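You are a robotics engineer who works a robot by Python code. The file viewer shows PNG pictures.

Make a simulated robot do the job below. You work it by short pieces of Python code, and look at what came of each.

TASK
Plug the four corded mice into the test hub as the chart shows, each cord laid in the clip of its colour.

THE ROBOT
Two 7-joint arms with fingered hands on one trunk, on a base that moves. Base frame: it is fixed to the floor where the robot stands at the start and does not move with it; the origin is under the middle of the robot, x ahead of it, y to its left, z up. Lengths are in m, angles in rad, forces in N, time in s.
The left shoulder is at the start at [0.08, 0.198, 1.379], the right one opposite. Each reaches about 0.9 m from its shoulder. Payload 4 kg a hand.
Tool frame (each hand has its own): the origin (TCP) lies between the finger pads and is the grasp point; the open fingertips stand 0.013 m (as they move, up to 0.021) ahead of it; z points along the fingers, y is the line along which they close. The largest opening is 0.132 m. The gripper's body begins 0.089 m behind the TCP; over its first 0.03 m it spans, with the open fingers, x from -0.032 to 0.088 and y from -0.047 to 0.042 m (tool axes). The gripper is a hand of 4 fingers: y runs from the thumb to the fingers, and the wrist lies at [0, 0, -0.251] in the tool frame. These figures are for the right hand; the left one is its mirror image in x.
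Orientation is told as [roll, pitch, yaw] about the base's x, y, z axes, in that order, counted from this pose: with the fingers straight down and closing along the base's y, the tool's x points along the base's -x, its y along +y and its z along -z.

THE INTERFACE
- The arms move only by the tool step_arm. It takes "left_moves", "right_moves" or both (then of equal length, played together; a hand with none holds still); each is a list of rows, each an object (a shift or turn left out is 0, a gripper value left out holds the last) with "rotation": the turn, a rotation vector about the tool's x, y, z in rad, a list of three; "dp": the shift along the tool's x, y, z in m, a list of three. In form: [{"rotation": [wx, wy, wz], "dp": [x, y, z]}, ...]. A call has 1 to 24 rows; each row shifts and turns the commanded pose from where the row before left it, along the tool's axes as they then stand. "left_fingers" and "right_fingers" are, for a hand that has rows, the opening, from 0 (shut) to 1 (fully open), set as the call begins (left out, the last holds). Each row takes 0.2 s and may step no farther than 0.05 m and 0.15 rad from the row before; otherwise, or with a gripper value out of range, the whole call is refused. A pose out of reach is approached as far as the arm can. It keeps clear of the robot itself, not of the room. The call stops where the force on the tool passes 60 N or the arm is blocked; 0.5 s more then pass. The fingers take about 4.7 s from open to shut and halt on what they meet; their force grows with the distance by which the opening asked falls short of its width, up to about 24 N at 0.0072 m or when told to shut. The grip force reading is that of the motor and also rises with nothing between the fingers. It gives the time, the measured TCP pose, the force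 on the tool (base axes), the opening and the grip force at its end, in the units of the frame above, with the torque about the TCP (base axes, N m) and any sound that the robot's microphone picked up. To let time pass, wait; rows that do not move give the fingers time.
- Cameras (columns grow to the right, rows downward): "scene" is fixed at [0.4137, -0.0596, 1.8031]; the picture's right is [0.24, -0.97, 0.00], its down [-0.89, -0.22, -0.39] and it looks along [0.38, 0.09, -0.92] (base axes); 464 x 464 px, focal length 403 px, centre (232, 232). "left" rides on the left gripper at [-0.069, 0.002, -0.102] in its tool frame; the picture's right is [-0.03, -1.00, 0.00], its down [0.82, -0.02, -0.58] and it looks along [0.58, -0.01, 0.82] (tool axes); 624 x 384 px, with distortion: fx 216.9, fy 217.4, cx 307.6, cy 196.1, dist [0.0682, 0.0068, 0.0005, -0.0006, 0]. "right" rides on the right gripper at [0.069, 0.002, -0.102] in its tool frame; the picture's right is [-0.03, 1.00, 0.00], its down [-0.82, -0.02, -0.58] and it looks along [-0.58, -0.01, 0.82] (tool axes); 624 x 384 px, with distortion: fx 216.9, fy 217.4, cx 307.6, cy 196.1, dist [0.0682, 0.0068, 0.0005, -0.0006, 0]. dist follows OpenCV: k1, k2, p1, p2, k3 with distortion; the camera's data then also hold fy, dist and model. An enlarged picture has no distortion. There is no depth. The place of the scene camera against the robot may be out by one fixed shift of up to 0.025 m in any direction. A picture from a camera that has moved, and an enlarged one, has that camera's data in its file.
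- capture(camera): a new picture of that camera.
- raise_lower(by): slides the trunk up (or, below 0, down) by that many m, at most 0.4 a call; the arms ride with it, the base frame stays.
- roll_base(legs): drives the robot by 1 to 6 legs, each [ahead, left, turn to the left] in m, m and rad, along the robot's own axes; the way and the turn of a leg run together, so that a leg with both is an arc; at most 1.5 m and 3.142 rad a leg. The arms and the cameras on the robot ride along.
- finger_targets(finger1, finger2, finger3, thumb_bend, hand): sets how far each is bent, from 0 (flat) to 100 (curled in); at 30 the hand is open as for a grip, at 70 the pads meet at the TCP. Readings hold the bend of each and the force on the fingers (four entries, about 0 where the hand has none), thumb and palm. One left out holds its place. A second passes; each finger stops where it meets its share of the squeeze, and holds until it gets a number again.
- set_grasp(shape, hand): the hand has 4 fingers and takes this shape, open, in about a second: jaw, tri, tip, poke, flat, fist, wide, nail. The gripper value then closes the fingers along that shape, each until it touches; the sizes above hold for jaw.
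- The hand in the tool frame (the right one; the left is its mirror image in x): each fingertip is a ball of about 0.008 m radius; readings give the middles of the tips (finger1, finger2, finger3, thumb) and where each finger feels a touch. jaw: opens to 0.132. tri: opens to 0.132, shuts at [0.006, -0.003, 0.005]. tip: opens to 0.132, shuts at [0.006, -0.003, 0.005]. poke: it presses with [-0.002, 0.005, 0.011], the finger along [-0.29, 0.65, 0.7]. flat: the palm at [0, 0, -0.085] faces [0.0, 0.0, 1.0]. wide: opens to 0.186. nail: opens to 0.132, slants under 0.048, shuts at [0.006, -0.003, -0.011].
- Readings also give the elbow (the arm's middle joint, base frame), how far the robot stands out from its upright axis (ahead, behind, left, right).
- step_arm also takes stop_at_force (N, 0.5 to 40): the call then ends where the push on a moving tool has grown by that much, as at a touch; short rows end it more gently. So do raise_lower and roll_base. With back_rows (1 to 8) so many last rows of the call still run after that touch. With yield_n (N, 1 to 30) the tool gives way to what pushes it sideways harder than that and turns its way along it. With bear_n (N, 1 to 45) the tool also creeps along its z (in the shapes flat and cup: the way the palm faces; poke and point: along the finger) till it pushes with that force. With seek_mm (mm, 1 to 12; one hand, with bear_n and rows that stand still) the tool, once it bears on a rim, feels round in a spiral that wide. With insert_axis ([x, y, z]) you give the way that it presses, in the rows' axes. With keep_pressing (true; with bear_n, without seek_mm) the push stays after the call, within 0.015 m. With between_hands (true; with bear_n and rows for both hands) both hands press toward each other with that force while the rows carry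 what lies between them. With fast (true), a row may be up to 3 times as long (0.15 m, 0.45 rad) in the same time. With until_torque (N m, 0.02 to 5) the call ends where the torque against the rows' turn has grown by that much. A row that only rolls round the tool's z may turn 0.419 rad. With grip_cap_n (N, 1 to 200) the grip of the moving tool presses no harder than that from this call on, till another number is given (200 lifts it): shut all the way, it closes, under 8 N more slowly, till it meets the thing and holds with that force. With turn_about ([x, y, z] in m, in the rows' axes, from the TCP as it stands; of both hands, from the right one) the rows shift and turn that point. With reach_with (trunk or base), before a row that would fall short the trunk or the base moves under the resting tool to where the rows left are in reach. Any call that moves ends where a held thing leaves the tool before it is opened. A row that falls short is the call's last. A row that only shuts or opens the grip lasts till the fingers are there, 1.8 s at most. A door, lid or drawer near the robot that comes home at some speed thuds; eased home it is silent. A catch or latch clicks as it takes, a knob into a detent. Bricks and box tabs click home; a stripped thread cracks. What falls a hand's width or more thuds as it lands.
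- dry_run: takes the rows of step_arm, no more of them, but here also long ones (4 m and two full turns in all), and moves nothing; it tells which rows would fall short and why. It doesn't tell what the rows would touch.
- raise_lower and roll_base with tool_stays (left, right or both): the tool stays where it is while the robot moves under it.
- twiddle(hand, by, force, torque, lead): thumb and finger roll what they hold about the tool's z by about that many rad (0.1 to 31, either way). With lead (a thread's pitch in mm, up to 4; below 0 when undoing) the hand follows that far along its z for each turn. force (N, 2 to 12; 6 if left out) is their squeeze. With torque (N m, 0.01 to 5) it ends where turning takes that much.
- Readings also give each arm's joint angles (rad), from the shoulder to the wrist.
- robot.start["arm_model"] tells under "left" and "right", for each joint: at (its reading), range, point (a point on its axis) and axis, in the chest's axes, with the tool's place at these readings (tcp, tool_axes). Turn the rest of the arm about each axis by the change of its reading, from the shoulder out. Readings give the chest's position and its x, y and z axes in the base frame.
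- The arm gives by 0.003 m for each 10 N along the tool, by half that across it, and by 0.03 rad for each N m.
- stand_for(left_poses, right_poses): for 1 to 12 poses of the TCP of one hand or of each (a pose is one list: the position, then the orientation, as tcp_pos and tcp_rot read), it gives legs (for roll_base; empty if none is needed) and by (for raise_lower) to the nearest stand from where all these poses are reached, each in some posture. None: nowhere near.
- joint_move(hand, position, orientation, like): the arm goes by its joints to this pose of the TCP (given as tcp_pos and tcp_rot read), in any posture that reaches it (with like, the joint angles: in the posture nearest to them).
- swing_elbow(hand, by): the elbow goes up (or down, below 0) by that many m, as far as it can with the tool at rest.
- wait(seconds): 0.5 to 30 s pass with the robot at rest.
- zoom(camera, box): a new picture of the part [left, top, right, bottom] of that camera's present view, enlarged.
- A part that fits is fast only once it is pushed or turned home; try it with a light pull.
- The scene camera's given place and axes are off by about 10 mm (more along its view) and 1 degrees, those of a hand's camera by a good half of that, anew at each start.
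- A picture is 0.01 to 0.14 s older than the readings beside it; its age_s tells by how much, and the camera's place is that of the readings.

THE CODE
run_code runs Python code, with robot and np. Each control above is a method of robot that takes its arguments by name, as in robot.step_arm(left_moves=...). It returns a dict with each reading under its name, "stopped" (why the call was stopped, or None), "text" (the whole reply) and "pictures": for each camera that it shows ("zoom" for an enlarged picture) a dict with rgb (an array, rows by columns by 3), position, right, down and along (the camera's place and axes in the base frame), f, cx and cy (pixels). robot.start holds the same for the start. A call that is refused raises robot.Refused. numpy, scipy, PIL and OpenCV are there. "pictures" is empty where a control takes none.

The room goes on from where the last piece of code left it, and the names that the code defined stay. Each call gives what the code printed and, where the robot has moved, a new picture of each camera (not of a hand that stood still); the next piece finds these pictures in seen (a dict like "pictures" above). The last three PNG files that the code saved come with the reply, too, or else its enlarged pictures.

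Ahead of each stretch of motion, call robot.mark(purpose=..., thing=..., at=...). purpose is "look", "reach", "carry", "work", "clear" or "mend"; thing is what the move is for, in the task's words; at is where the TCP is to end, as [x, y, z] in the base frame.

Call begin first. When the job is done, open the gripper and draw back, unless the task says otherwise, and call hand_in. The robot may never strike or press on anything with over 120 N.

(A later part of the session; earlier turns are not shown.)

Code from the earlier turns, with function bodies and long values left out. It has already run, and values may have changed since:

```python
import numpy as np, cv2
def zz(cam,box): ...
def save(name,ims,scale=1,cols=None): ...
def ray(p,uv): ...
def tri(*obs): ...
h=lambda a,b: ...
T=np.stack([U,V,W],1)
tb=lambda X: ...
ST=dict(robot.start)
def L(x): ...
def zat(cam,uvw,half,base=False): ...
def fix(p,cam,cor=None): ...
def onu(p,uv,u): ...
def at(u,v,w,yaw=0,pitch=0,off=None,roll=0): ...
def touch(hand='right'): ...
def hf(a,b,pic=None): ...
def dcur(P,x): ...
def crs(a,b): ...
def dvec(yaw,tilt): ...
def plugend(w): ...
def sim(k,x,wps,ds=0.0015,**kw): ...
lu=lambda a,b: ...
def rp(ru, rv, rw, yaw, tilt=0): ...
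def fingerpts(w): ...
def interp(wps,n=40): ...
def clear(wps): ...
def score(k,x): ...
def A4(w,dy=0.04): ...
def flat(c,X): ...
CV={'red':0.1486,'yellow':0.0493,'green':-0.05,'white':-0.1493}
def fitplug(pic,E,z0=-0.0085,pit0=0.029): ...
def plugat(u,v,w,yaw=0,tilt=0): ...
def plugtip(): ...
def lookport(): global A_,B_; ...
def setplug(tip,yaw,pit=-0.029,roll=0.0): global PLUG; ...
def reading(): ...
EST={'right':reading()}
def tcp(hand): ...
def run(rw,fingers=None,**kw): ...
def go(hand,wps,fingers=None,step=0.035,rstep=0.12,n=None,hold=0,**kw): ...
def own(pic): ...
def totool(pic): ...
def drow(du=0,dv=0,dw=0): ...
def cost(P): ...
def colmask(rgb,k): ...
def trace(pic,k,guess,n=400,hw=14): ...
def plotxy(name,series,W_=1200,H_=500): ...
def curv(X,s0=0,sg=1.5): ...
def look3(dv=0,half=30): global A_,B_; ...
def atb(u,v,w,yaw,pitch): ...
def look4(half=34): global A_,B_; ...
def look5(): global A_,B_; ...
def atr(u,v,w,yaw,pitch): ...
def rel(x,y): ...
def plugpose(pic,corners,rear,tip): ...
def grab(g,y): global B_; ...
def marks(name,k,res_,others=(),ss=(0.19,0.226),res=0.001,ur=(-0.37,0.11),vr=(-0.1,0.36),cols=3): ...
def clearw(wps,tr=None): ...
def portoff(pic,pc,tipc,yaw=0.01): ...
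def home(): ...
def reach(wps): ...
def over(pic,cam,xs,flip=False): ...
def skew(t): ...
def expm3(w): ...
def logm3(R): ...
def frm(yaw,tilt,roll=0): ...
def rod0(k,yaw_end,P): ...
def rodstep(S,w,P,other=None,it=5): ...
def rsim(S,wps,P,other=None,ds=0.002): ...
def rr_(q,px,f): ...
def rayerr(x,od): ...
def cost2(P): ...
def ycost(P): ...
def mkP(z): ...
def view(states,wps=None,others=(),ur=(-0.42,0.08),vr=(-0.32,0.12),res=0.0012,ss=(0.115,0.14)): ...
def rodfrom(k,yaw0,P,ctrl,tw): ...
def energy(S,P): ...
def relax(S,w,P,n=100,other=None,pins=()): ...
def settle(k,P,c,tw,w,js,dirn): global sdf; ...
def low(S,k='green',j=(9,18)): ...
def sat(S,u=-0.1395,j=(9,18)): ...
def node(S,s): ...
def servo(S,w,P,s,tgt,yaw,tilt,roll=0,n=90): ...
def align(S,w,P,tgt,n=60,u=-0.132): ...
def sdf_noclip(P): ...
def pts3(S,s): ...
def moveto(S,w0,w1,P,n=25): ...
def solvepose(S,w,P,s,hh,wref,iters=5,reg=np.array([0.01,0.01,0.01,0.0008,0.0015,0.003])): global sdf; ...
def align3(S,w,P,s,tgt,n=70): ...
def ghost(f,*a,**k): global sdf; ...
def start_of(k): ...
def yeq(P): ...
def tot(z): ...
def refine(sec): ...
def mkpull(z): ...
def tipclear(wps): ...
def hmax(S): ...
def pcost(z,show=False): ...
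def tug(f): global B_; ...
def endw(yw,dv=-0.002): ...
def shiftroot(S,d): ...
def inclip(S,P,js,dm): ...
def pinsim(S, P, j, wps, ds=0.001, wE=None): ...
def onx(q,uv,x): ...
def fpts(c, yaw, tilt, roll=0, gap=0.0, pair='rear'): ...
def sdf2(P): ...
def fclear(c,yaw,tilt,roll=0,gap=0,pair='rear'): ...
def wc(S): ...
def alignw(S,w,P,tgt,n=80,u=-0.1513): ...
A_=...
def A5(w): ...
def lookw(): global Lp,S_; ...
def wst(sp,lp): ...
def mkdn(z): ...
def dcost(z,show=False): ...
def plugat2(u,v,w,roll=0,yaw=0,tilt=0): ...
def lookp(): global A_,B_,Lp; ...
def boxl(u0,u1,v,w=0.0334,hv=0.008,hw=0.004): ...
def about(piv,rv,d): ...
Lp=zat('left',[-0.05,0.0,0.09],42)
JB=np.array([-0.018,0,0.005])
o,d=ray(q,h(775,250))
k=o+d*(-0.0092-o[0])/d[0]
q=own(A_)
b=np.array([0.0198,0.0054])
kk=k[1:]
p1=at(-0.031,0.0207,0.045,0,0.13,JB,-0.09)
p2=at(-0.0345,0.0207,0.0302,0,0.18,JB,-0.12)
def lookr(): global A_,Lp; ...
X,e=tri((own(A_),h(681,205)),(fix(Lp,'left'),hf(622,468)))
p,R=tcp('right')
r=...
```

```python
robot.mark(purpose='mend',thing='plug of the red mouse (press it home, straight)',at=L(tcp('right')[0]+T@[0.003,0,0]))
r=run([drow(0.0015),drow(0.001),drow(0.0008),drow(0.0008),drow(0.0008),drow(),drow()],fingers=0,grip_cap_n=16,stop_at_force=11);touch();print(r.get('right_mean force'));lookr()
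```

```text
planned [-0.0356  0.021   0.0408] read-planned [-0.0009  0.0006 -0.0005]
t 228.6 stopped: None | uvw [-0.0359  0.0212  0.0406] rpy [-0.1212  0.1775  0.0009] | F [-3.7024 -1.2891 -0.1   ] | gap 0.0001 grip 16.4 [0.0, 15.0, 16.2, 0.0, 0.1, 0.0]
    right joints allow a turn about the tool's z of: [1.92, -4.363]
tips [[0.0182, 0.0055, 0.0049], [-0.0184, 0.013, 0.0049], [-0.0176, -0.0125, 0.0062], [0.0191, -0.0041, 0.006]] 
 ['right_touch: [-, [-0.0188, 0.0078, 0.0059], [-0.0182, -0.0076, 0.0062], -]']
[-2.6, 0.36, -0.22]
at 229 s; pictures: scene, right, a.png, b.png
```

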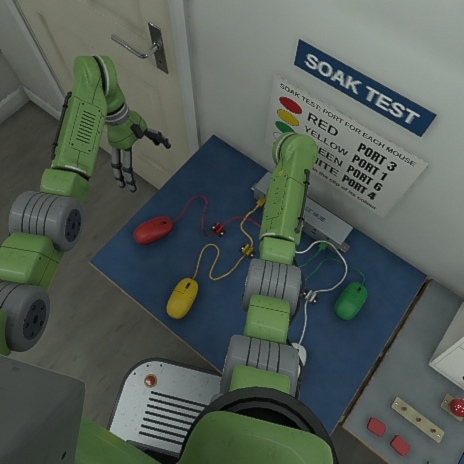

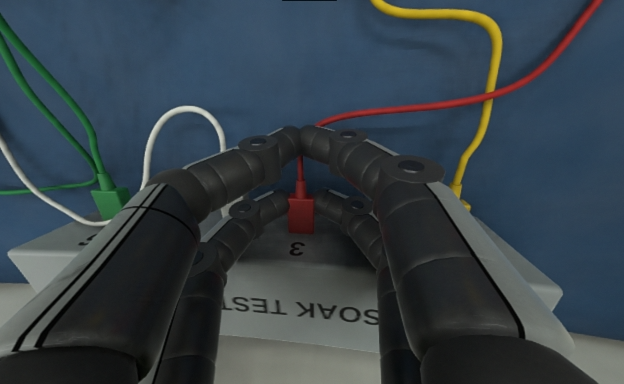

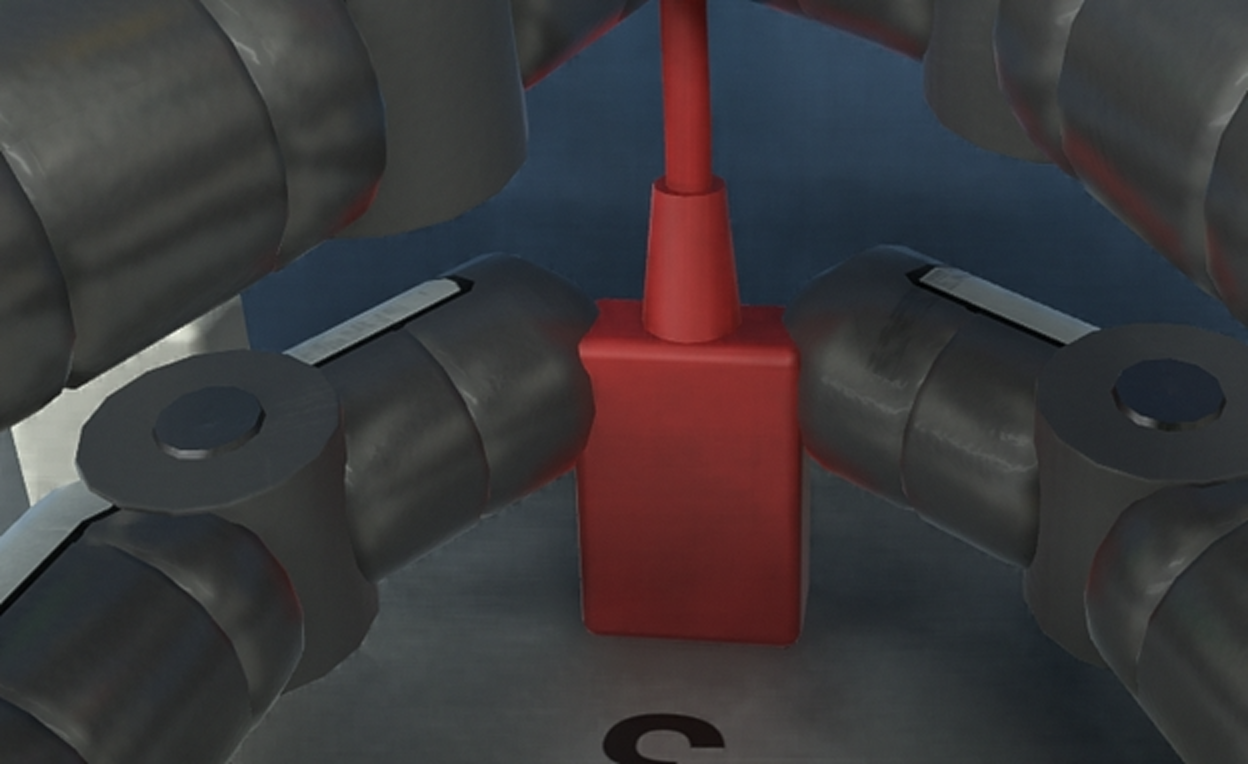

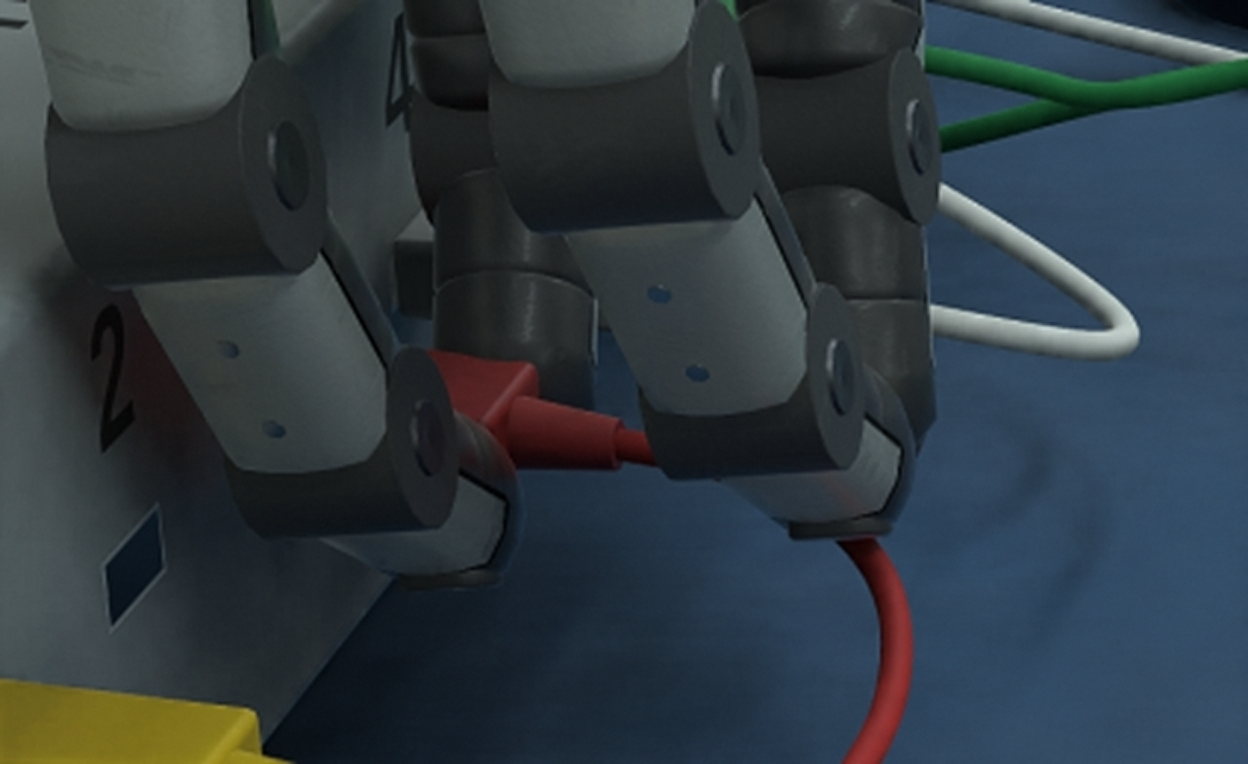

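```python
r=run([drow(0.0011)]*4+[drow()]*2,stop_at_force=11);f=-(T.T@(r.get('right_mean force') or r['right_force']))[0];print('push',f,tb(reading()[0]));touch()
P1=zat('left',[-0.035,0.01,0.036],17)
if f>7:
    robot.mark(purpose='work',thing='plug of the red mouse (light pull check)',at=L(reading()[0]+T@[-0.002,0,0]))
    r=run([drow(-(f/2400+0.002)/4)]*4+[drow()]*2);EST['right']=reading();print(T.T@r['right_mean force'],tb(EST['right'][0]));touch()
lookr();save('c.png',[P1['rgb'][::-1,::-1]],scale=2)
```

```text
planned [-0.0315  0.0212  0.0406] read-planned [-0.0046 -0.0001 -0.0005]
t 229.9 stopped: None | uvw [-0.036   0.0211  0.0401] rpy [-0.1218  0.1829 -0.0002] | F [-11.6048  -0.678    0.3   ] | gap 0.0001 grip 16.1 [0.0, 15.2, 16.7, 0.0, 0.0, 0.0]
    right joints allow a turn about the tool's z of: [1.745, -4.363]
push 10.915420592561098 [-0.036   0.0211  0.0401]
tips [[0.0182, 0.0055, 0.0049], [-0.0184, 0.013, 0.0049], [-0.0176, -0.0125, 0.0062], [0.0191, -0.0041, 0.006]] 
 ['right_touch: [-, [-0.0177, 0.008, 0.0059], [-0.018, -0.0087, 0.006], -]']
planned [-0.0426  0.0211  0.0401] read-planned [ 0.0058 -0.0004  0.001 ]
t 231.8 stopped: None | uvw [-0.0368  0.0207  0.041 ] rpy [-0.1216  0.1743  0.0015] | F [ 1.6376 -0.6695 -1.7   ] | gap 0.0001 grip 15.9 [0.0, 15.6, 16.2, 0.0, 0.0, 0.1]
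    right joints allow a turn about the tool's z of: [1.92, -4.363]
[ 0.5345 -0.7657 -0.77  ] [-0.0368  0.0207  0.041 ]
tips [[0.0182, 0.0055, 0.0049], [-0.0184, 0.013, 0.0049], [-0.0176, -0.0125, 0.0062], [0.0191, -0.0041, 0.006]] 
 ['right_touch: [-, [-0.0181, 0.0075, 0.0059], [-0.0176, -0.0077, 0.0059], -]']
at 232 s; pictures: scene, a.png, b.png, c.png
```

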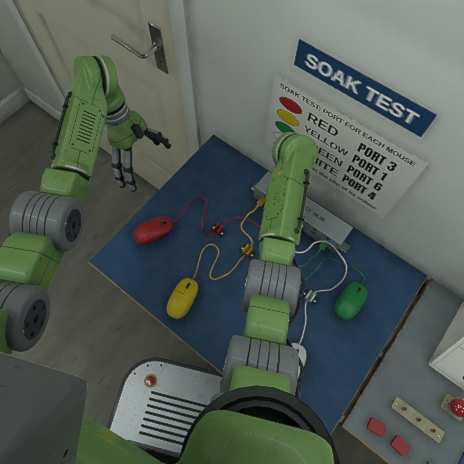

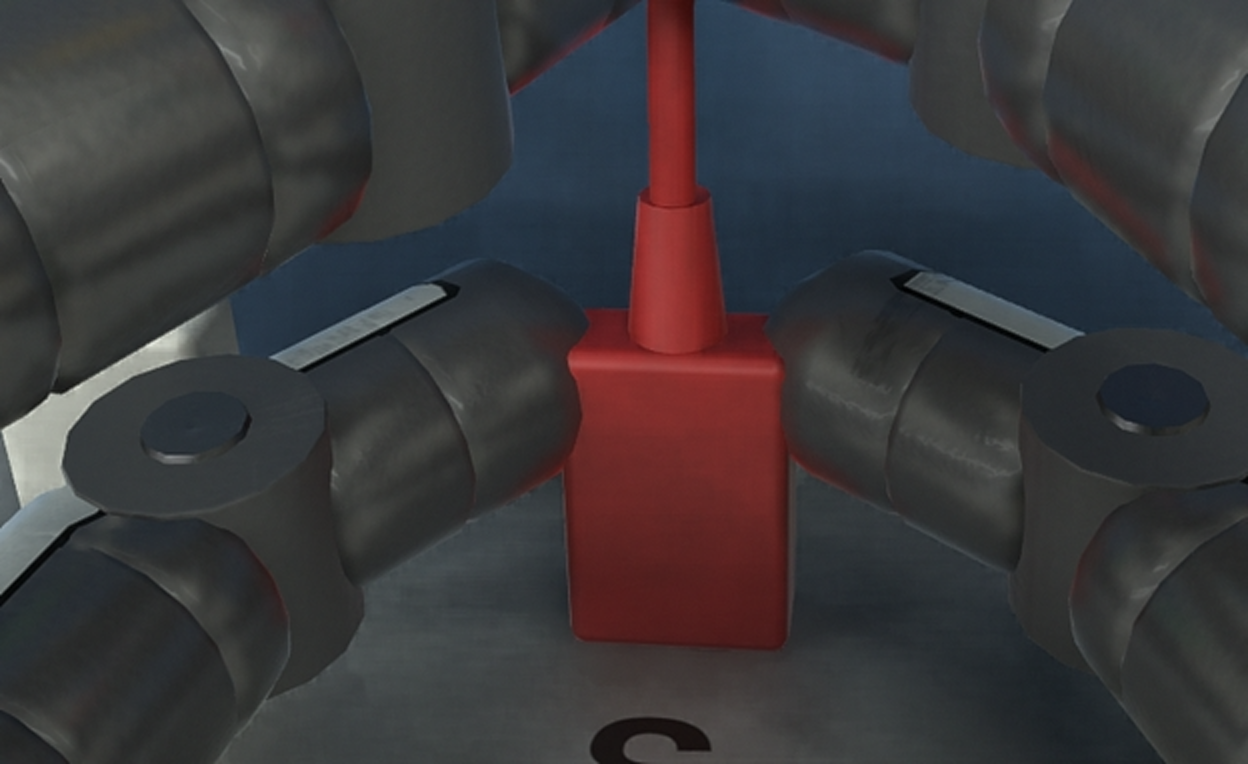

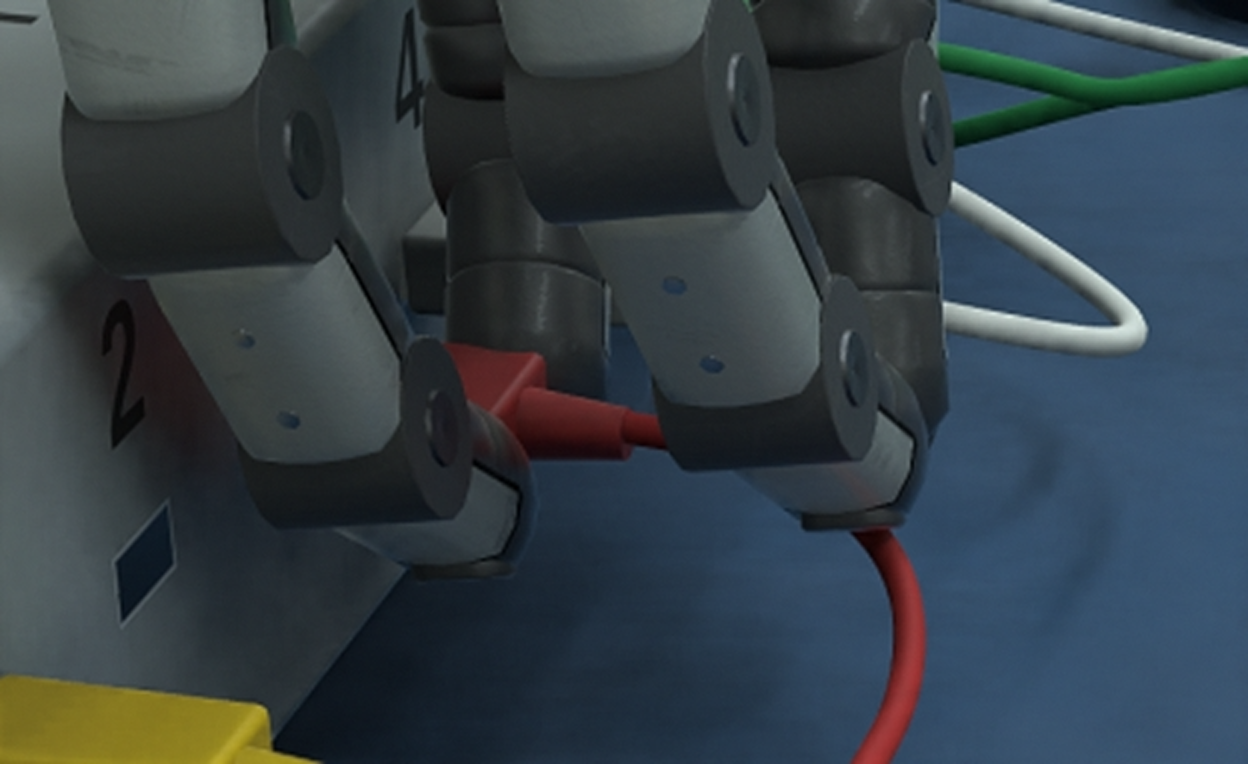

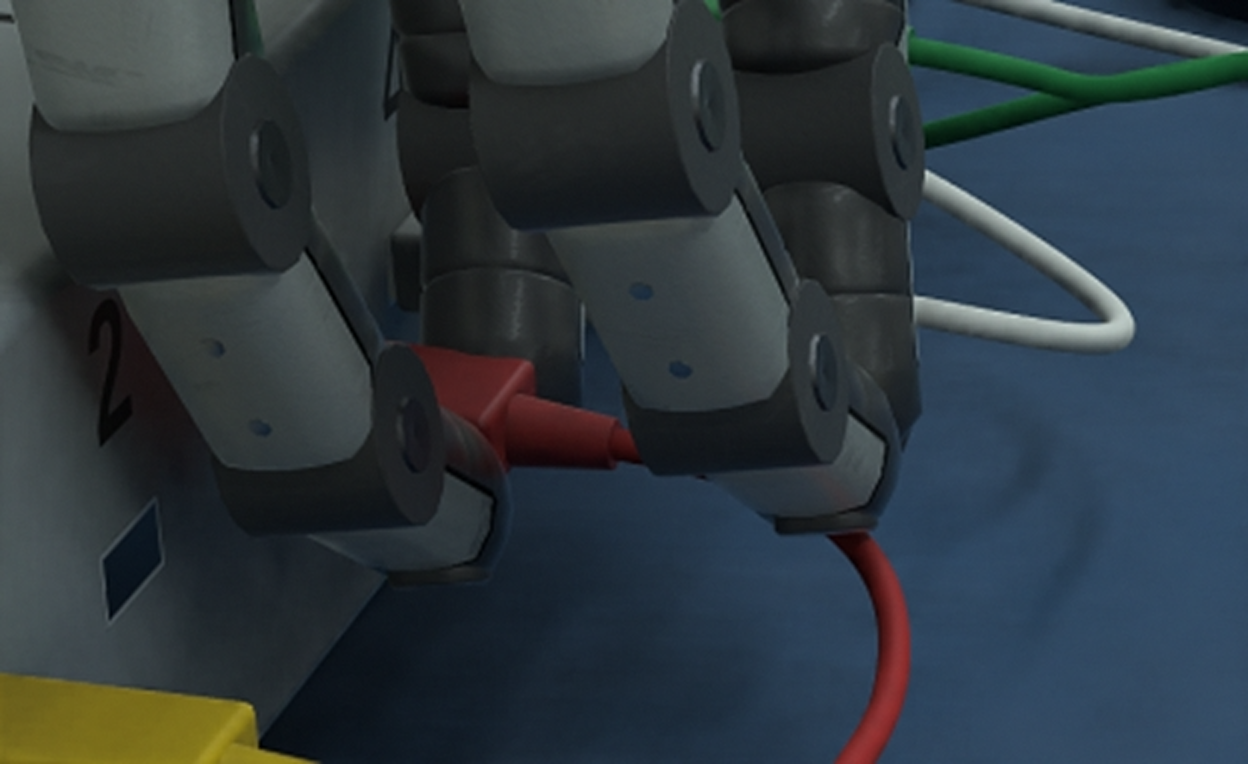

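```python
r=run([drow(-0.0011)]+[drow()]*2);EST['right']=reading();print(T.T@r['right_mean force'],tb(EST['right'][0]));lookr()
```

```text
planned [-0.0379  0.0207  0.041 ] read-planned [ 0.0007 -0.     -0.    ]
t 232.4 stopped: None | uvw [-0.0377  0.0207  0.041 ] rpy [-0.1216  0.1739  0.0015] | F [ 4.9718  0.2267 -1.3   ] | gap 0.0001 grip 16.0 [0.1, 15.8, 16.2, 0.0, 0.1, 0.1]
    right joints allow a turn about the tool's z of: [1.92, -4.363]
[ 5.0275 -0.0343 -0.8   ] [-0.0371  0.0207  0.041 ]
at 232 s; pictures: scene, a.png, b.png
```

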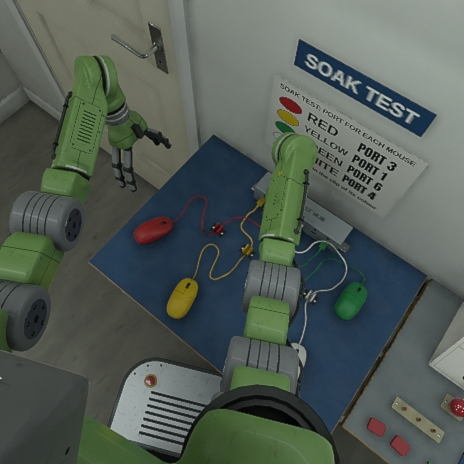

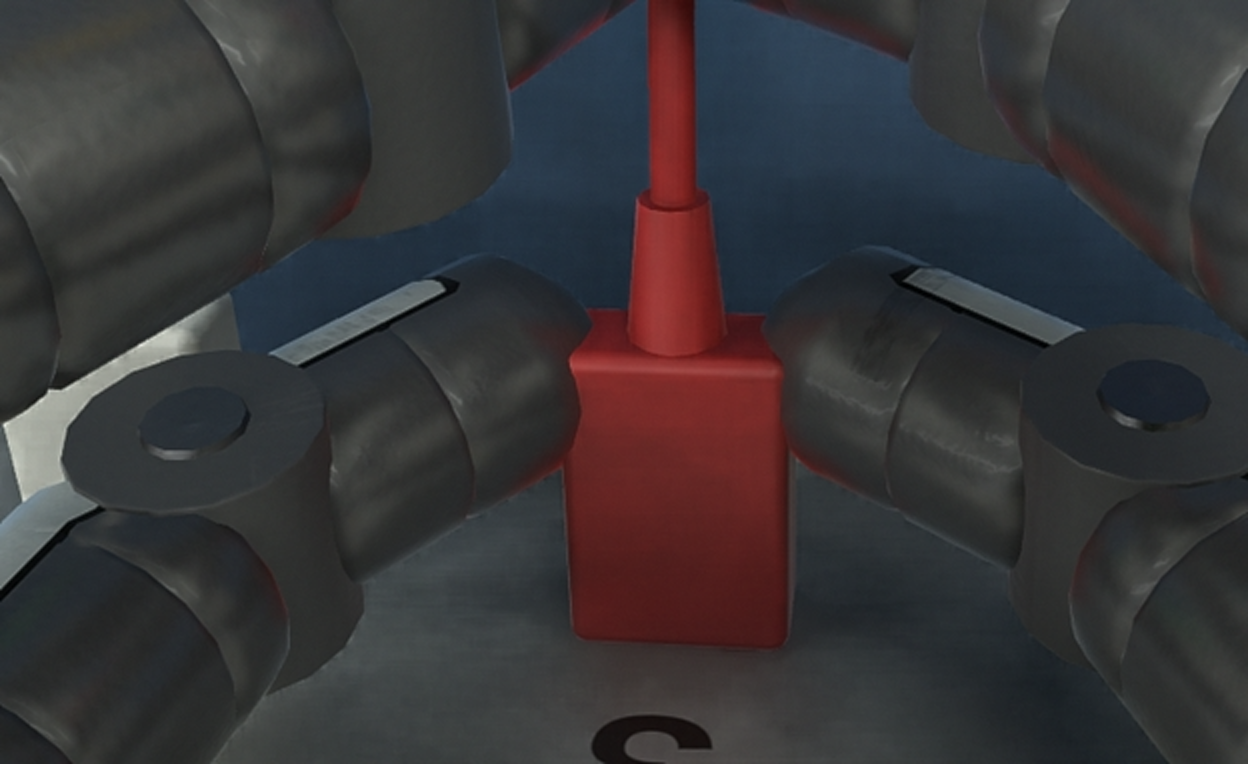

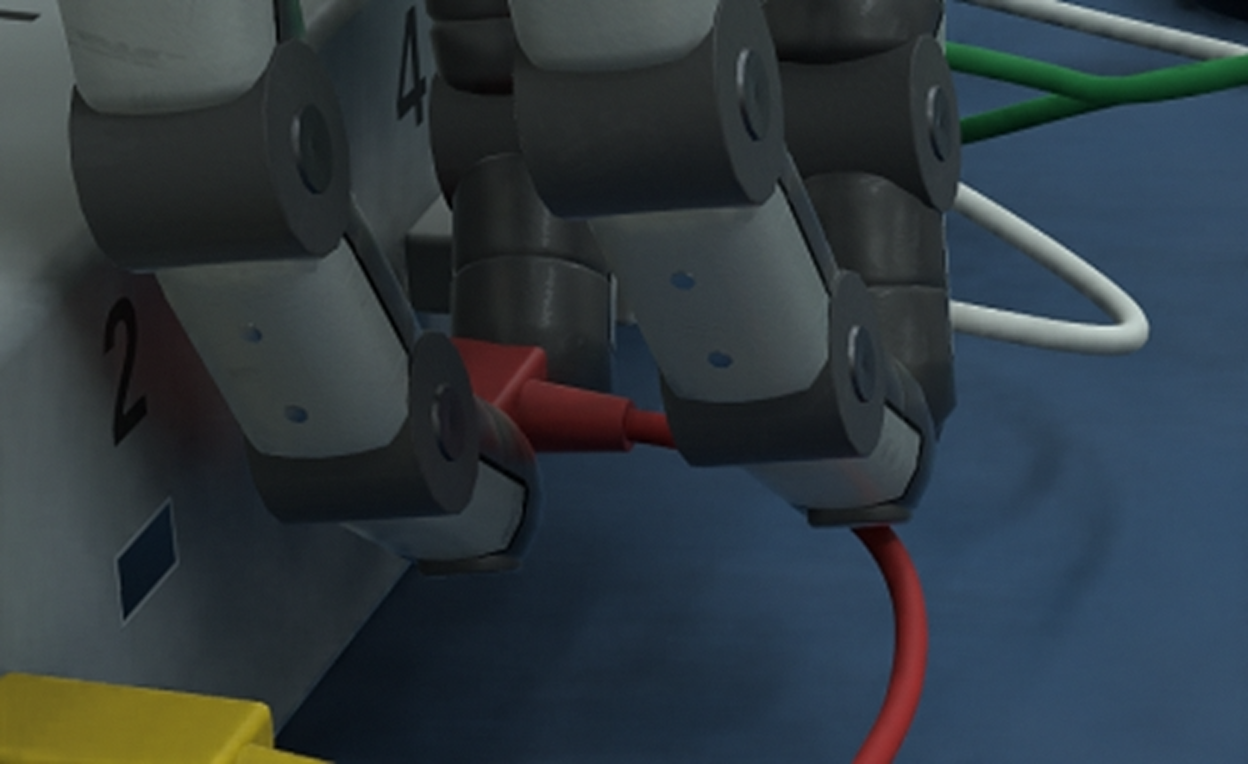

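```python
p1=at(-0.023,0.022,0.058,0,0.15,JB,-0.11);p2=at(-0.04,0.015,0.095,0,0.1,JB,-0.06);p3=at(-0.10,-0.02,0.145,0,0.04,JB,-0.02);p4=at(-0.19,-0.06,0.17,0,0,JB)
robot.mark(purpose='clear',thing='plug of the red mouse',at=L(p4[0]))
r=run([drow(0.0014)]+[drow()]*3,fingers=0.021/0.132);touch()
if max(ST['right_finger forces'])<1:
    r=go('right',[p1,p2],step=0.02)
    if not r['stopped']: r=go('right',[p3,p4],n=16,fingers=1.0)
La=zat('left',[-0.012,0.0,0.033],10);Lp=zat('left',[-0.07,0.02,0.03],55)
save('a.png',[La['rgb'][::-1,::-1]],scale=2);save('b.png',[Lp['rgb'][::-1,::-1]],scale=2)
```

```text
planned [-0.0357  0.0207  0.041 ] read-planned [-0.0022  0.002  -0.0003]
t 233.6 stopped: None | uvw [-0.0364  0.0213  0.0409] rpy [-0.1215  0.1734  0.0016] | F [ 1.1541 -0.3436 -1.    ] | gap 0.0222 grip 0.0 [0.0, 0.0, 0.0, 0.1, 0.1, 0.0]
    right joints allow a turn about the tool's z of: [1.92, -4.363]
tips [[0.0179, 0.0181, 0.0053], [-0.018, 0.0191, 0.0047], [-0.0184, -0.0189, 0.0054], [0.0185, -0.0186, 0.0047]] 
 []
planned [-0.0574  0.0153  0.1018] read-planned [-0.002   0.0001  0.0012]
t 235.1 stopped: None | uvw [-0.058   0.0153  0.1021] rpy [-0.0582  0.1006 -0.0004] | F [-0.0236 -0.8941  0.4   ] | gap 0.0219 grip 0.0 [0.0, 0.0, 0.0, 0.0, 0.1, 0.0]
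    right joints allow a turn about the tool's z of: [2.269, -4.189]
planned [-0.208 -0.06   0.175] read-planned [-0.0013  0.0003  0.    ]
t 239.5 stopped: None | uvw [-0.2084 -0.0599  0.175 ] rpy [ 0.0002  0.0015 -0.0004] | F [ 0.8459 -0.1565 -0.3   ] | gap 0.1315 grip 0.1 [0.1, 0.0, 0.0, 0.0, 0.1, 0.0]
    right joints allow a turn about the tool's z of: [2.269, -3.665]
at 239 s; pictures: scene, right, a.png, b.png
```

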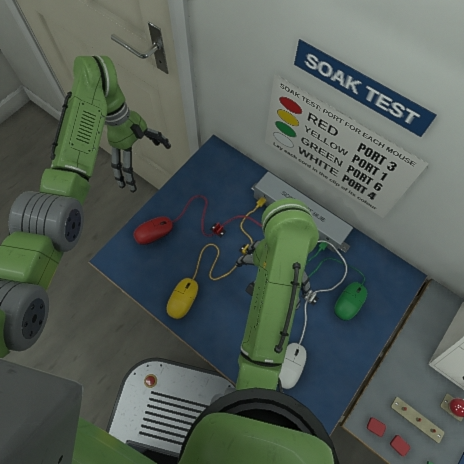

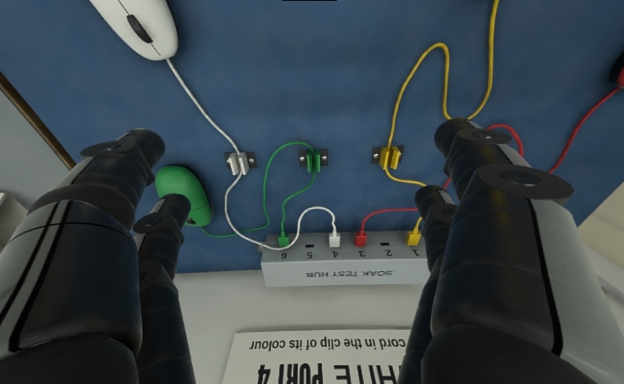

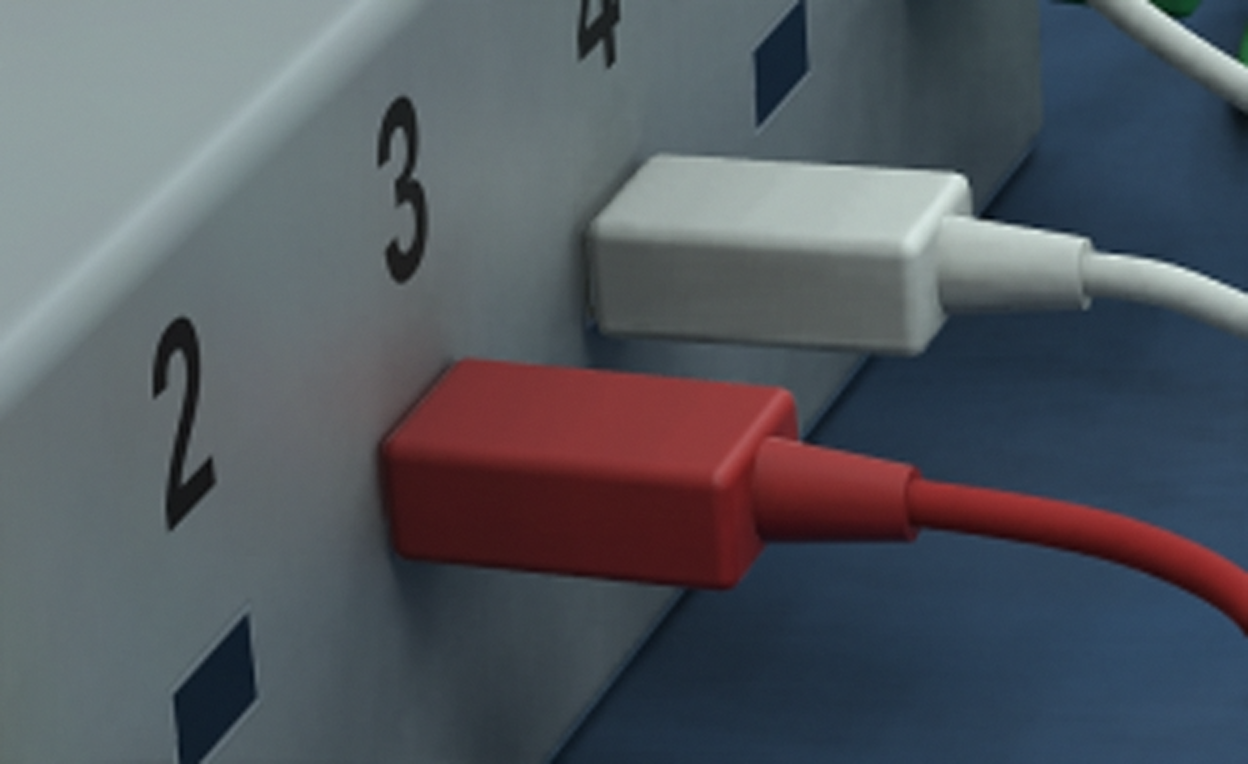

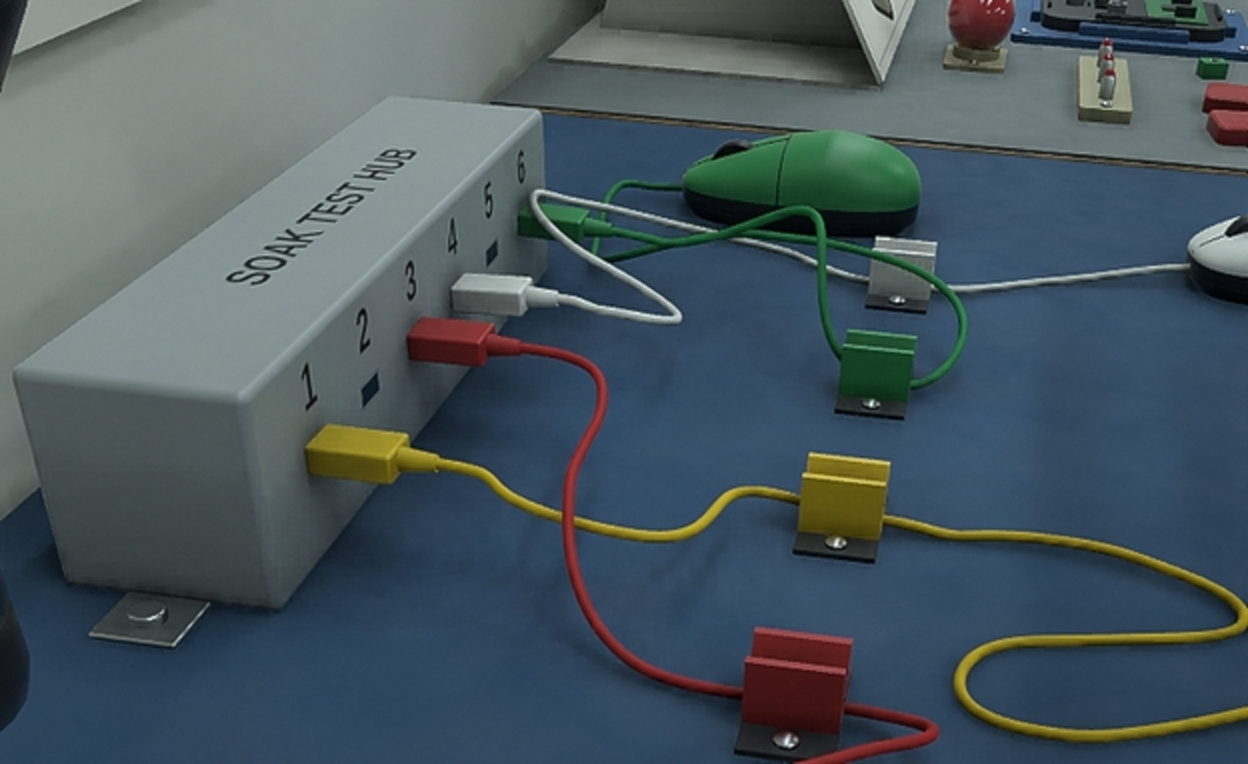

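```python
ims=[zat('right',[-0.14,CV[c],0.01],17)['rgb'][::-1,::-1] for c in ['yellow','green','white']]+[zat('right',[-0.01,0,0.033],52)['rgb'][::-1,::-1]]
save('a.png',ims,cols=2)
S0=robot.start['pictures']['scene'];S1=robot.capture(camera='scene')['pictures']['scene']
save('b.png',[zz('scene',[265,60,430,225]),zat('scene',[-0.14,CV['red'],0.01],18),S0,S1],cols=2,scale=1.3)
ims=[zat('left',[-0.14,CV[c],0.01],9)['rgb'][::-1,::-1] if c!='red' else zat('left',[-0.14,CV[c],0.01],14)['rgb'][::-1,::-1] for c in ['red','yellow','green','white']]
save('c.png',ims,cols=2)
```

```text
at 239 s; pictures: a.png, b.png, c.png
```

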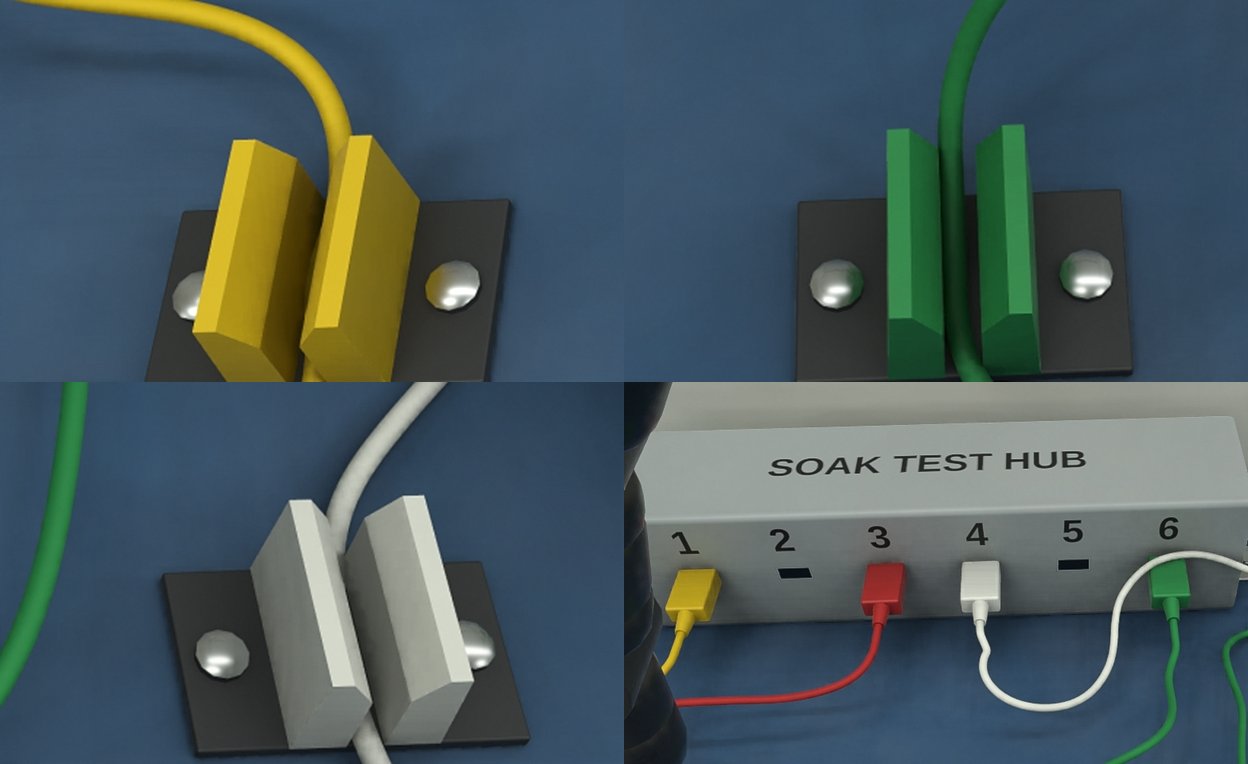

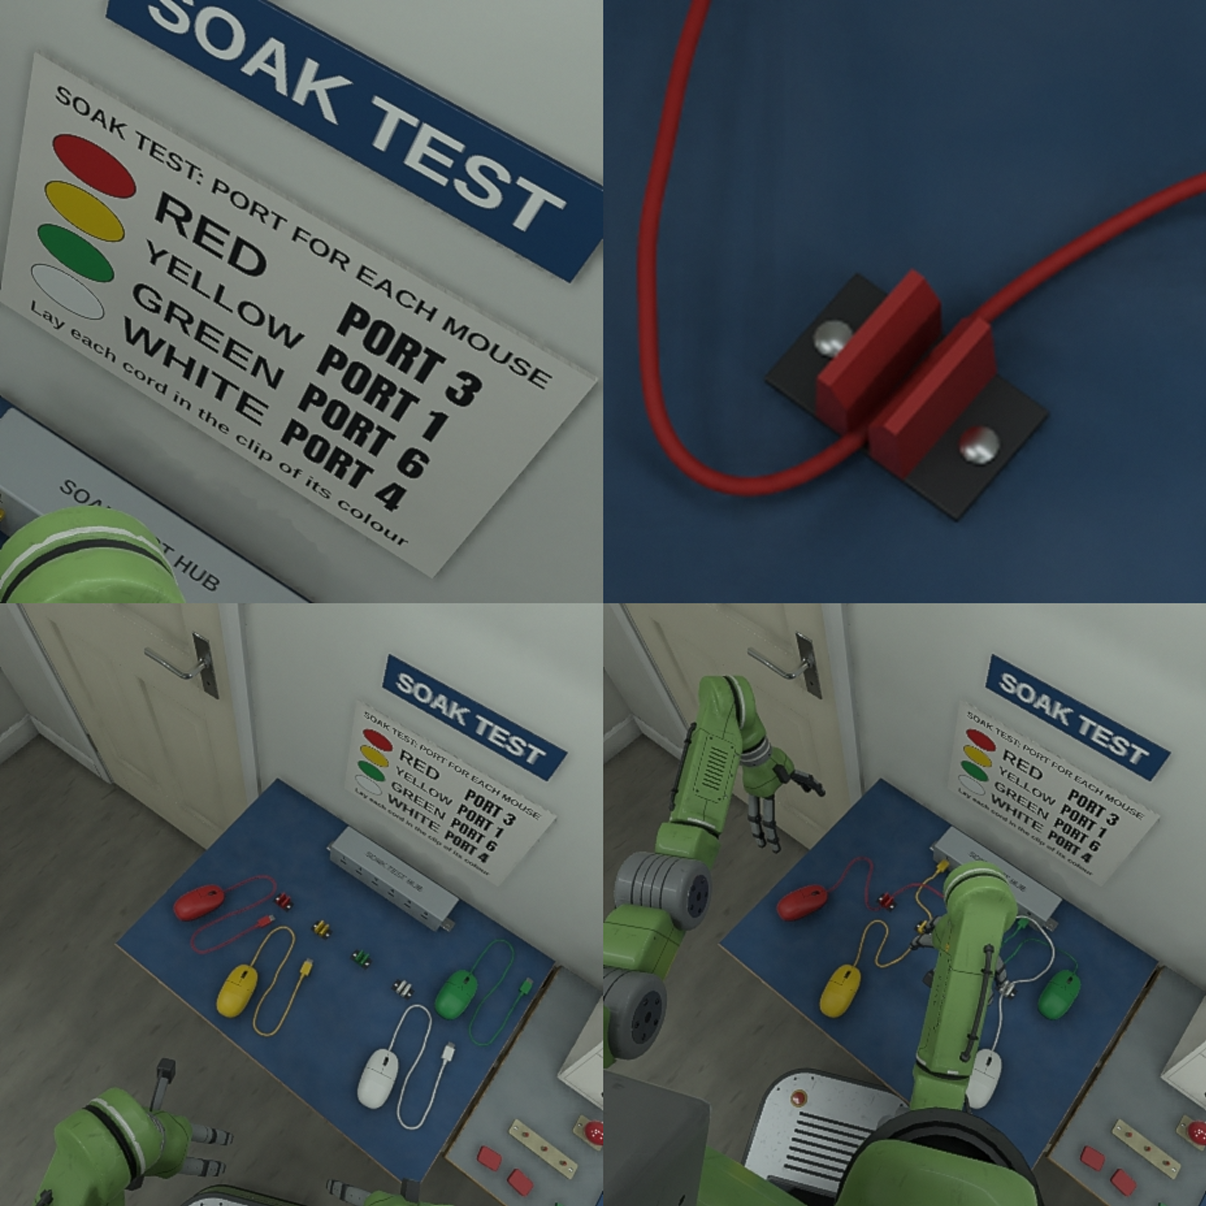

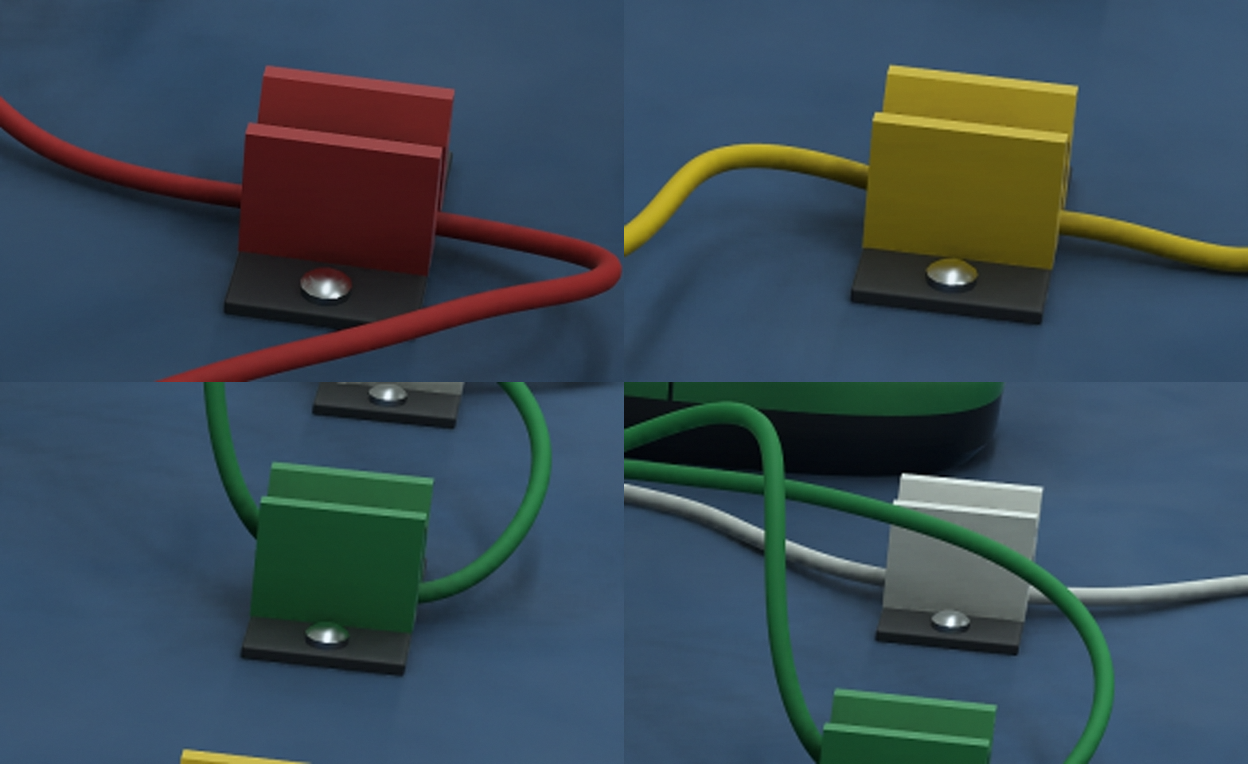

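Request:
hand_in()

```text
Handed in.
```

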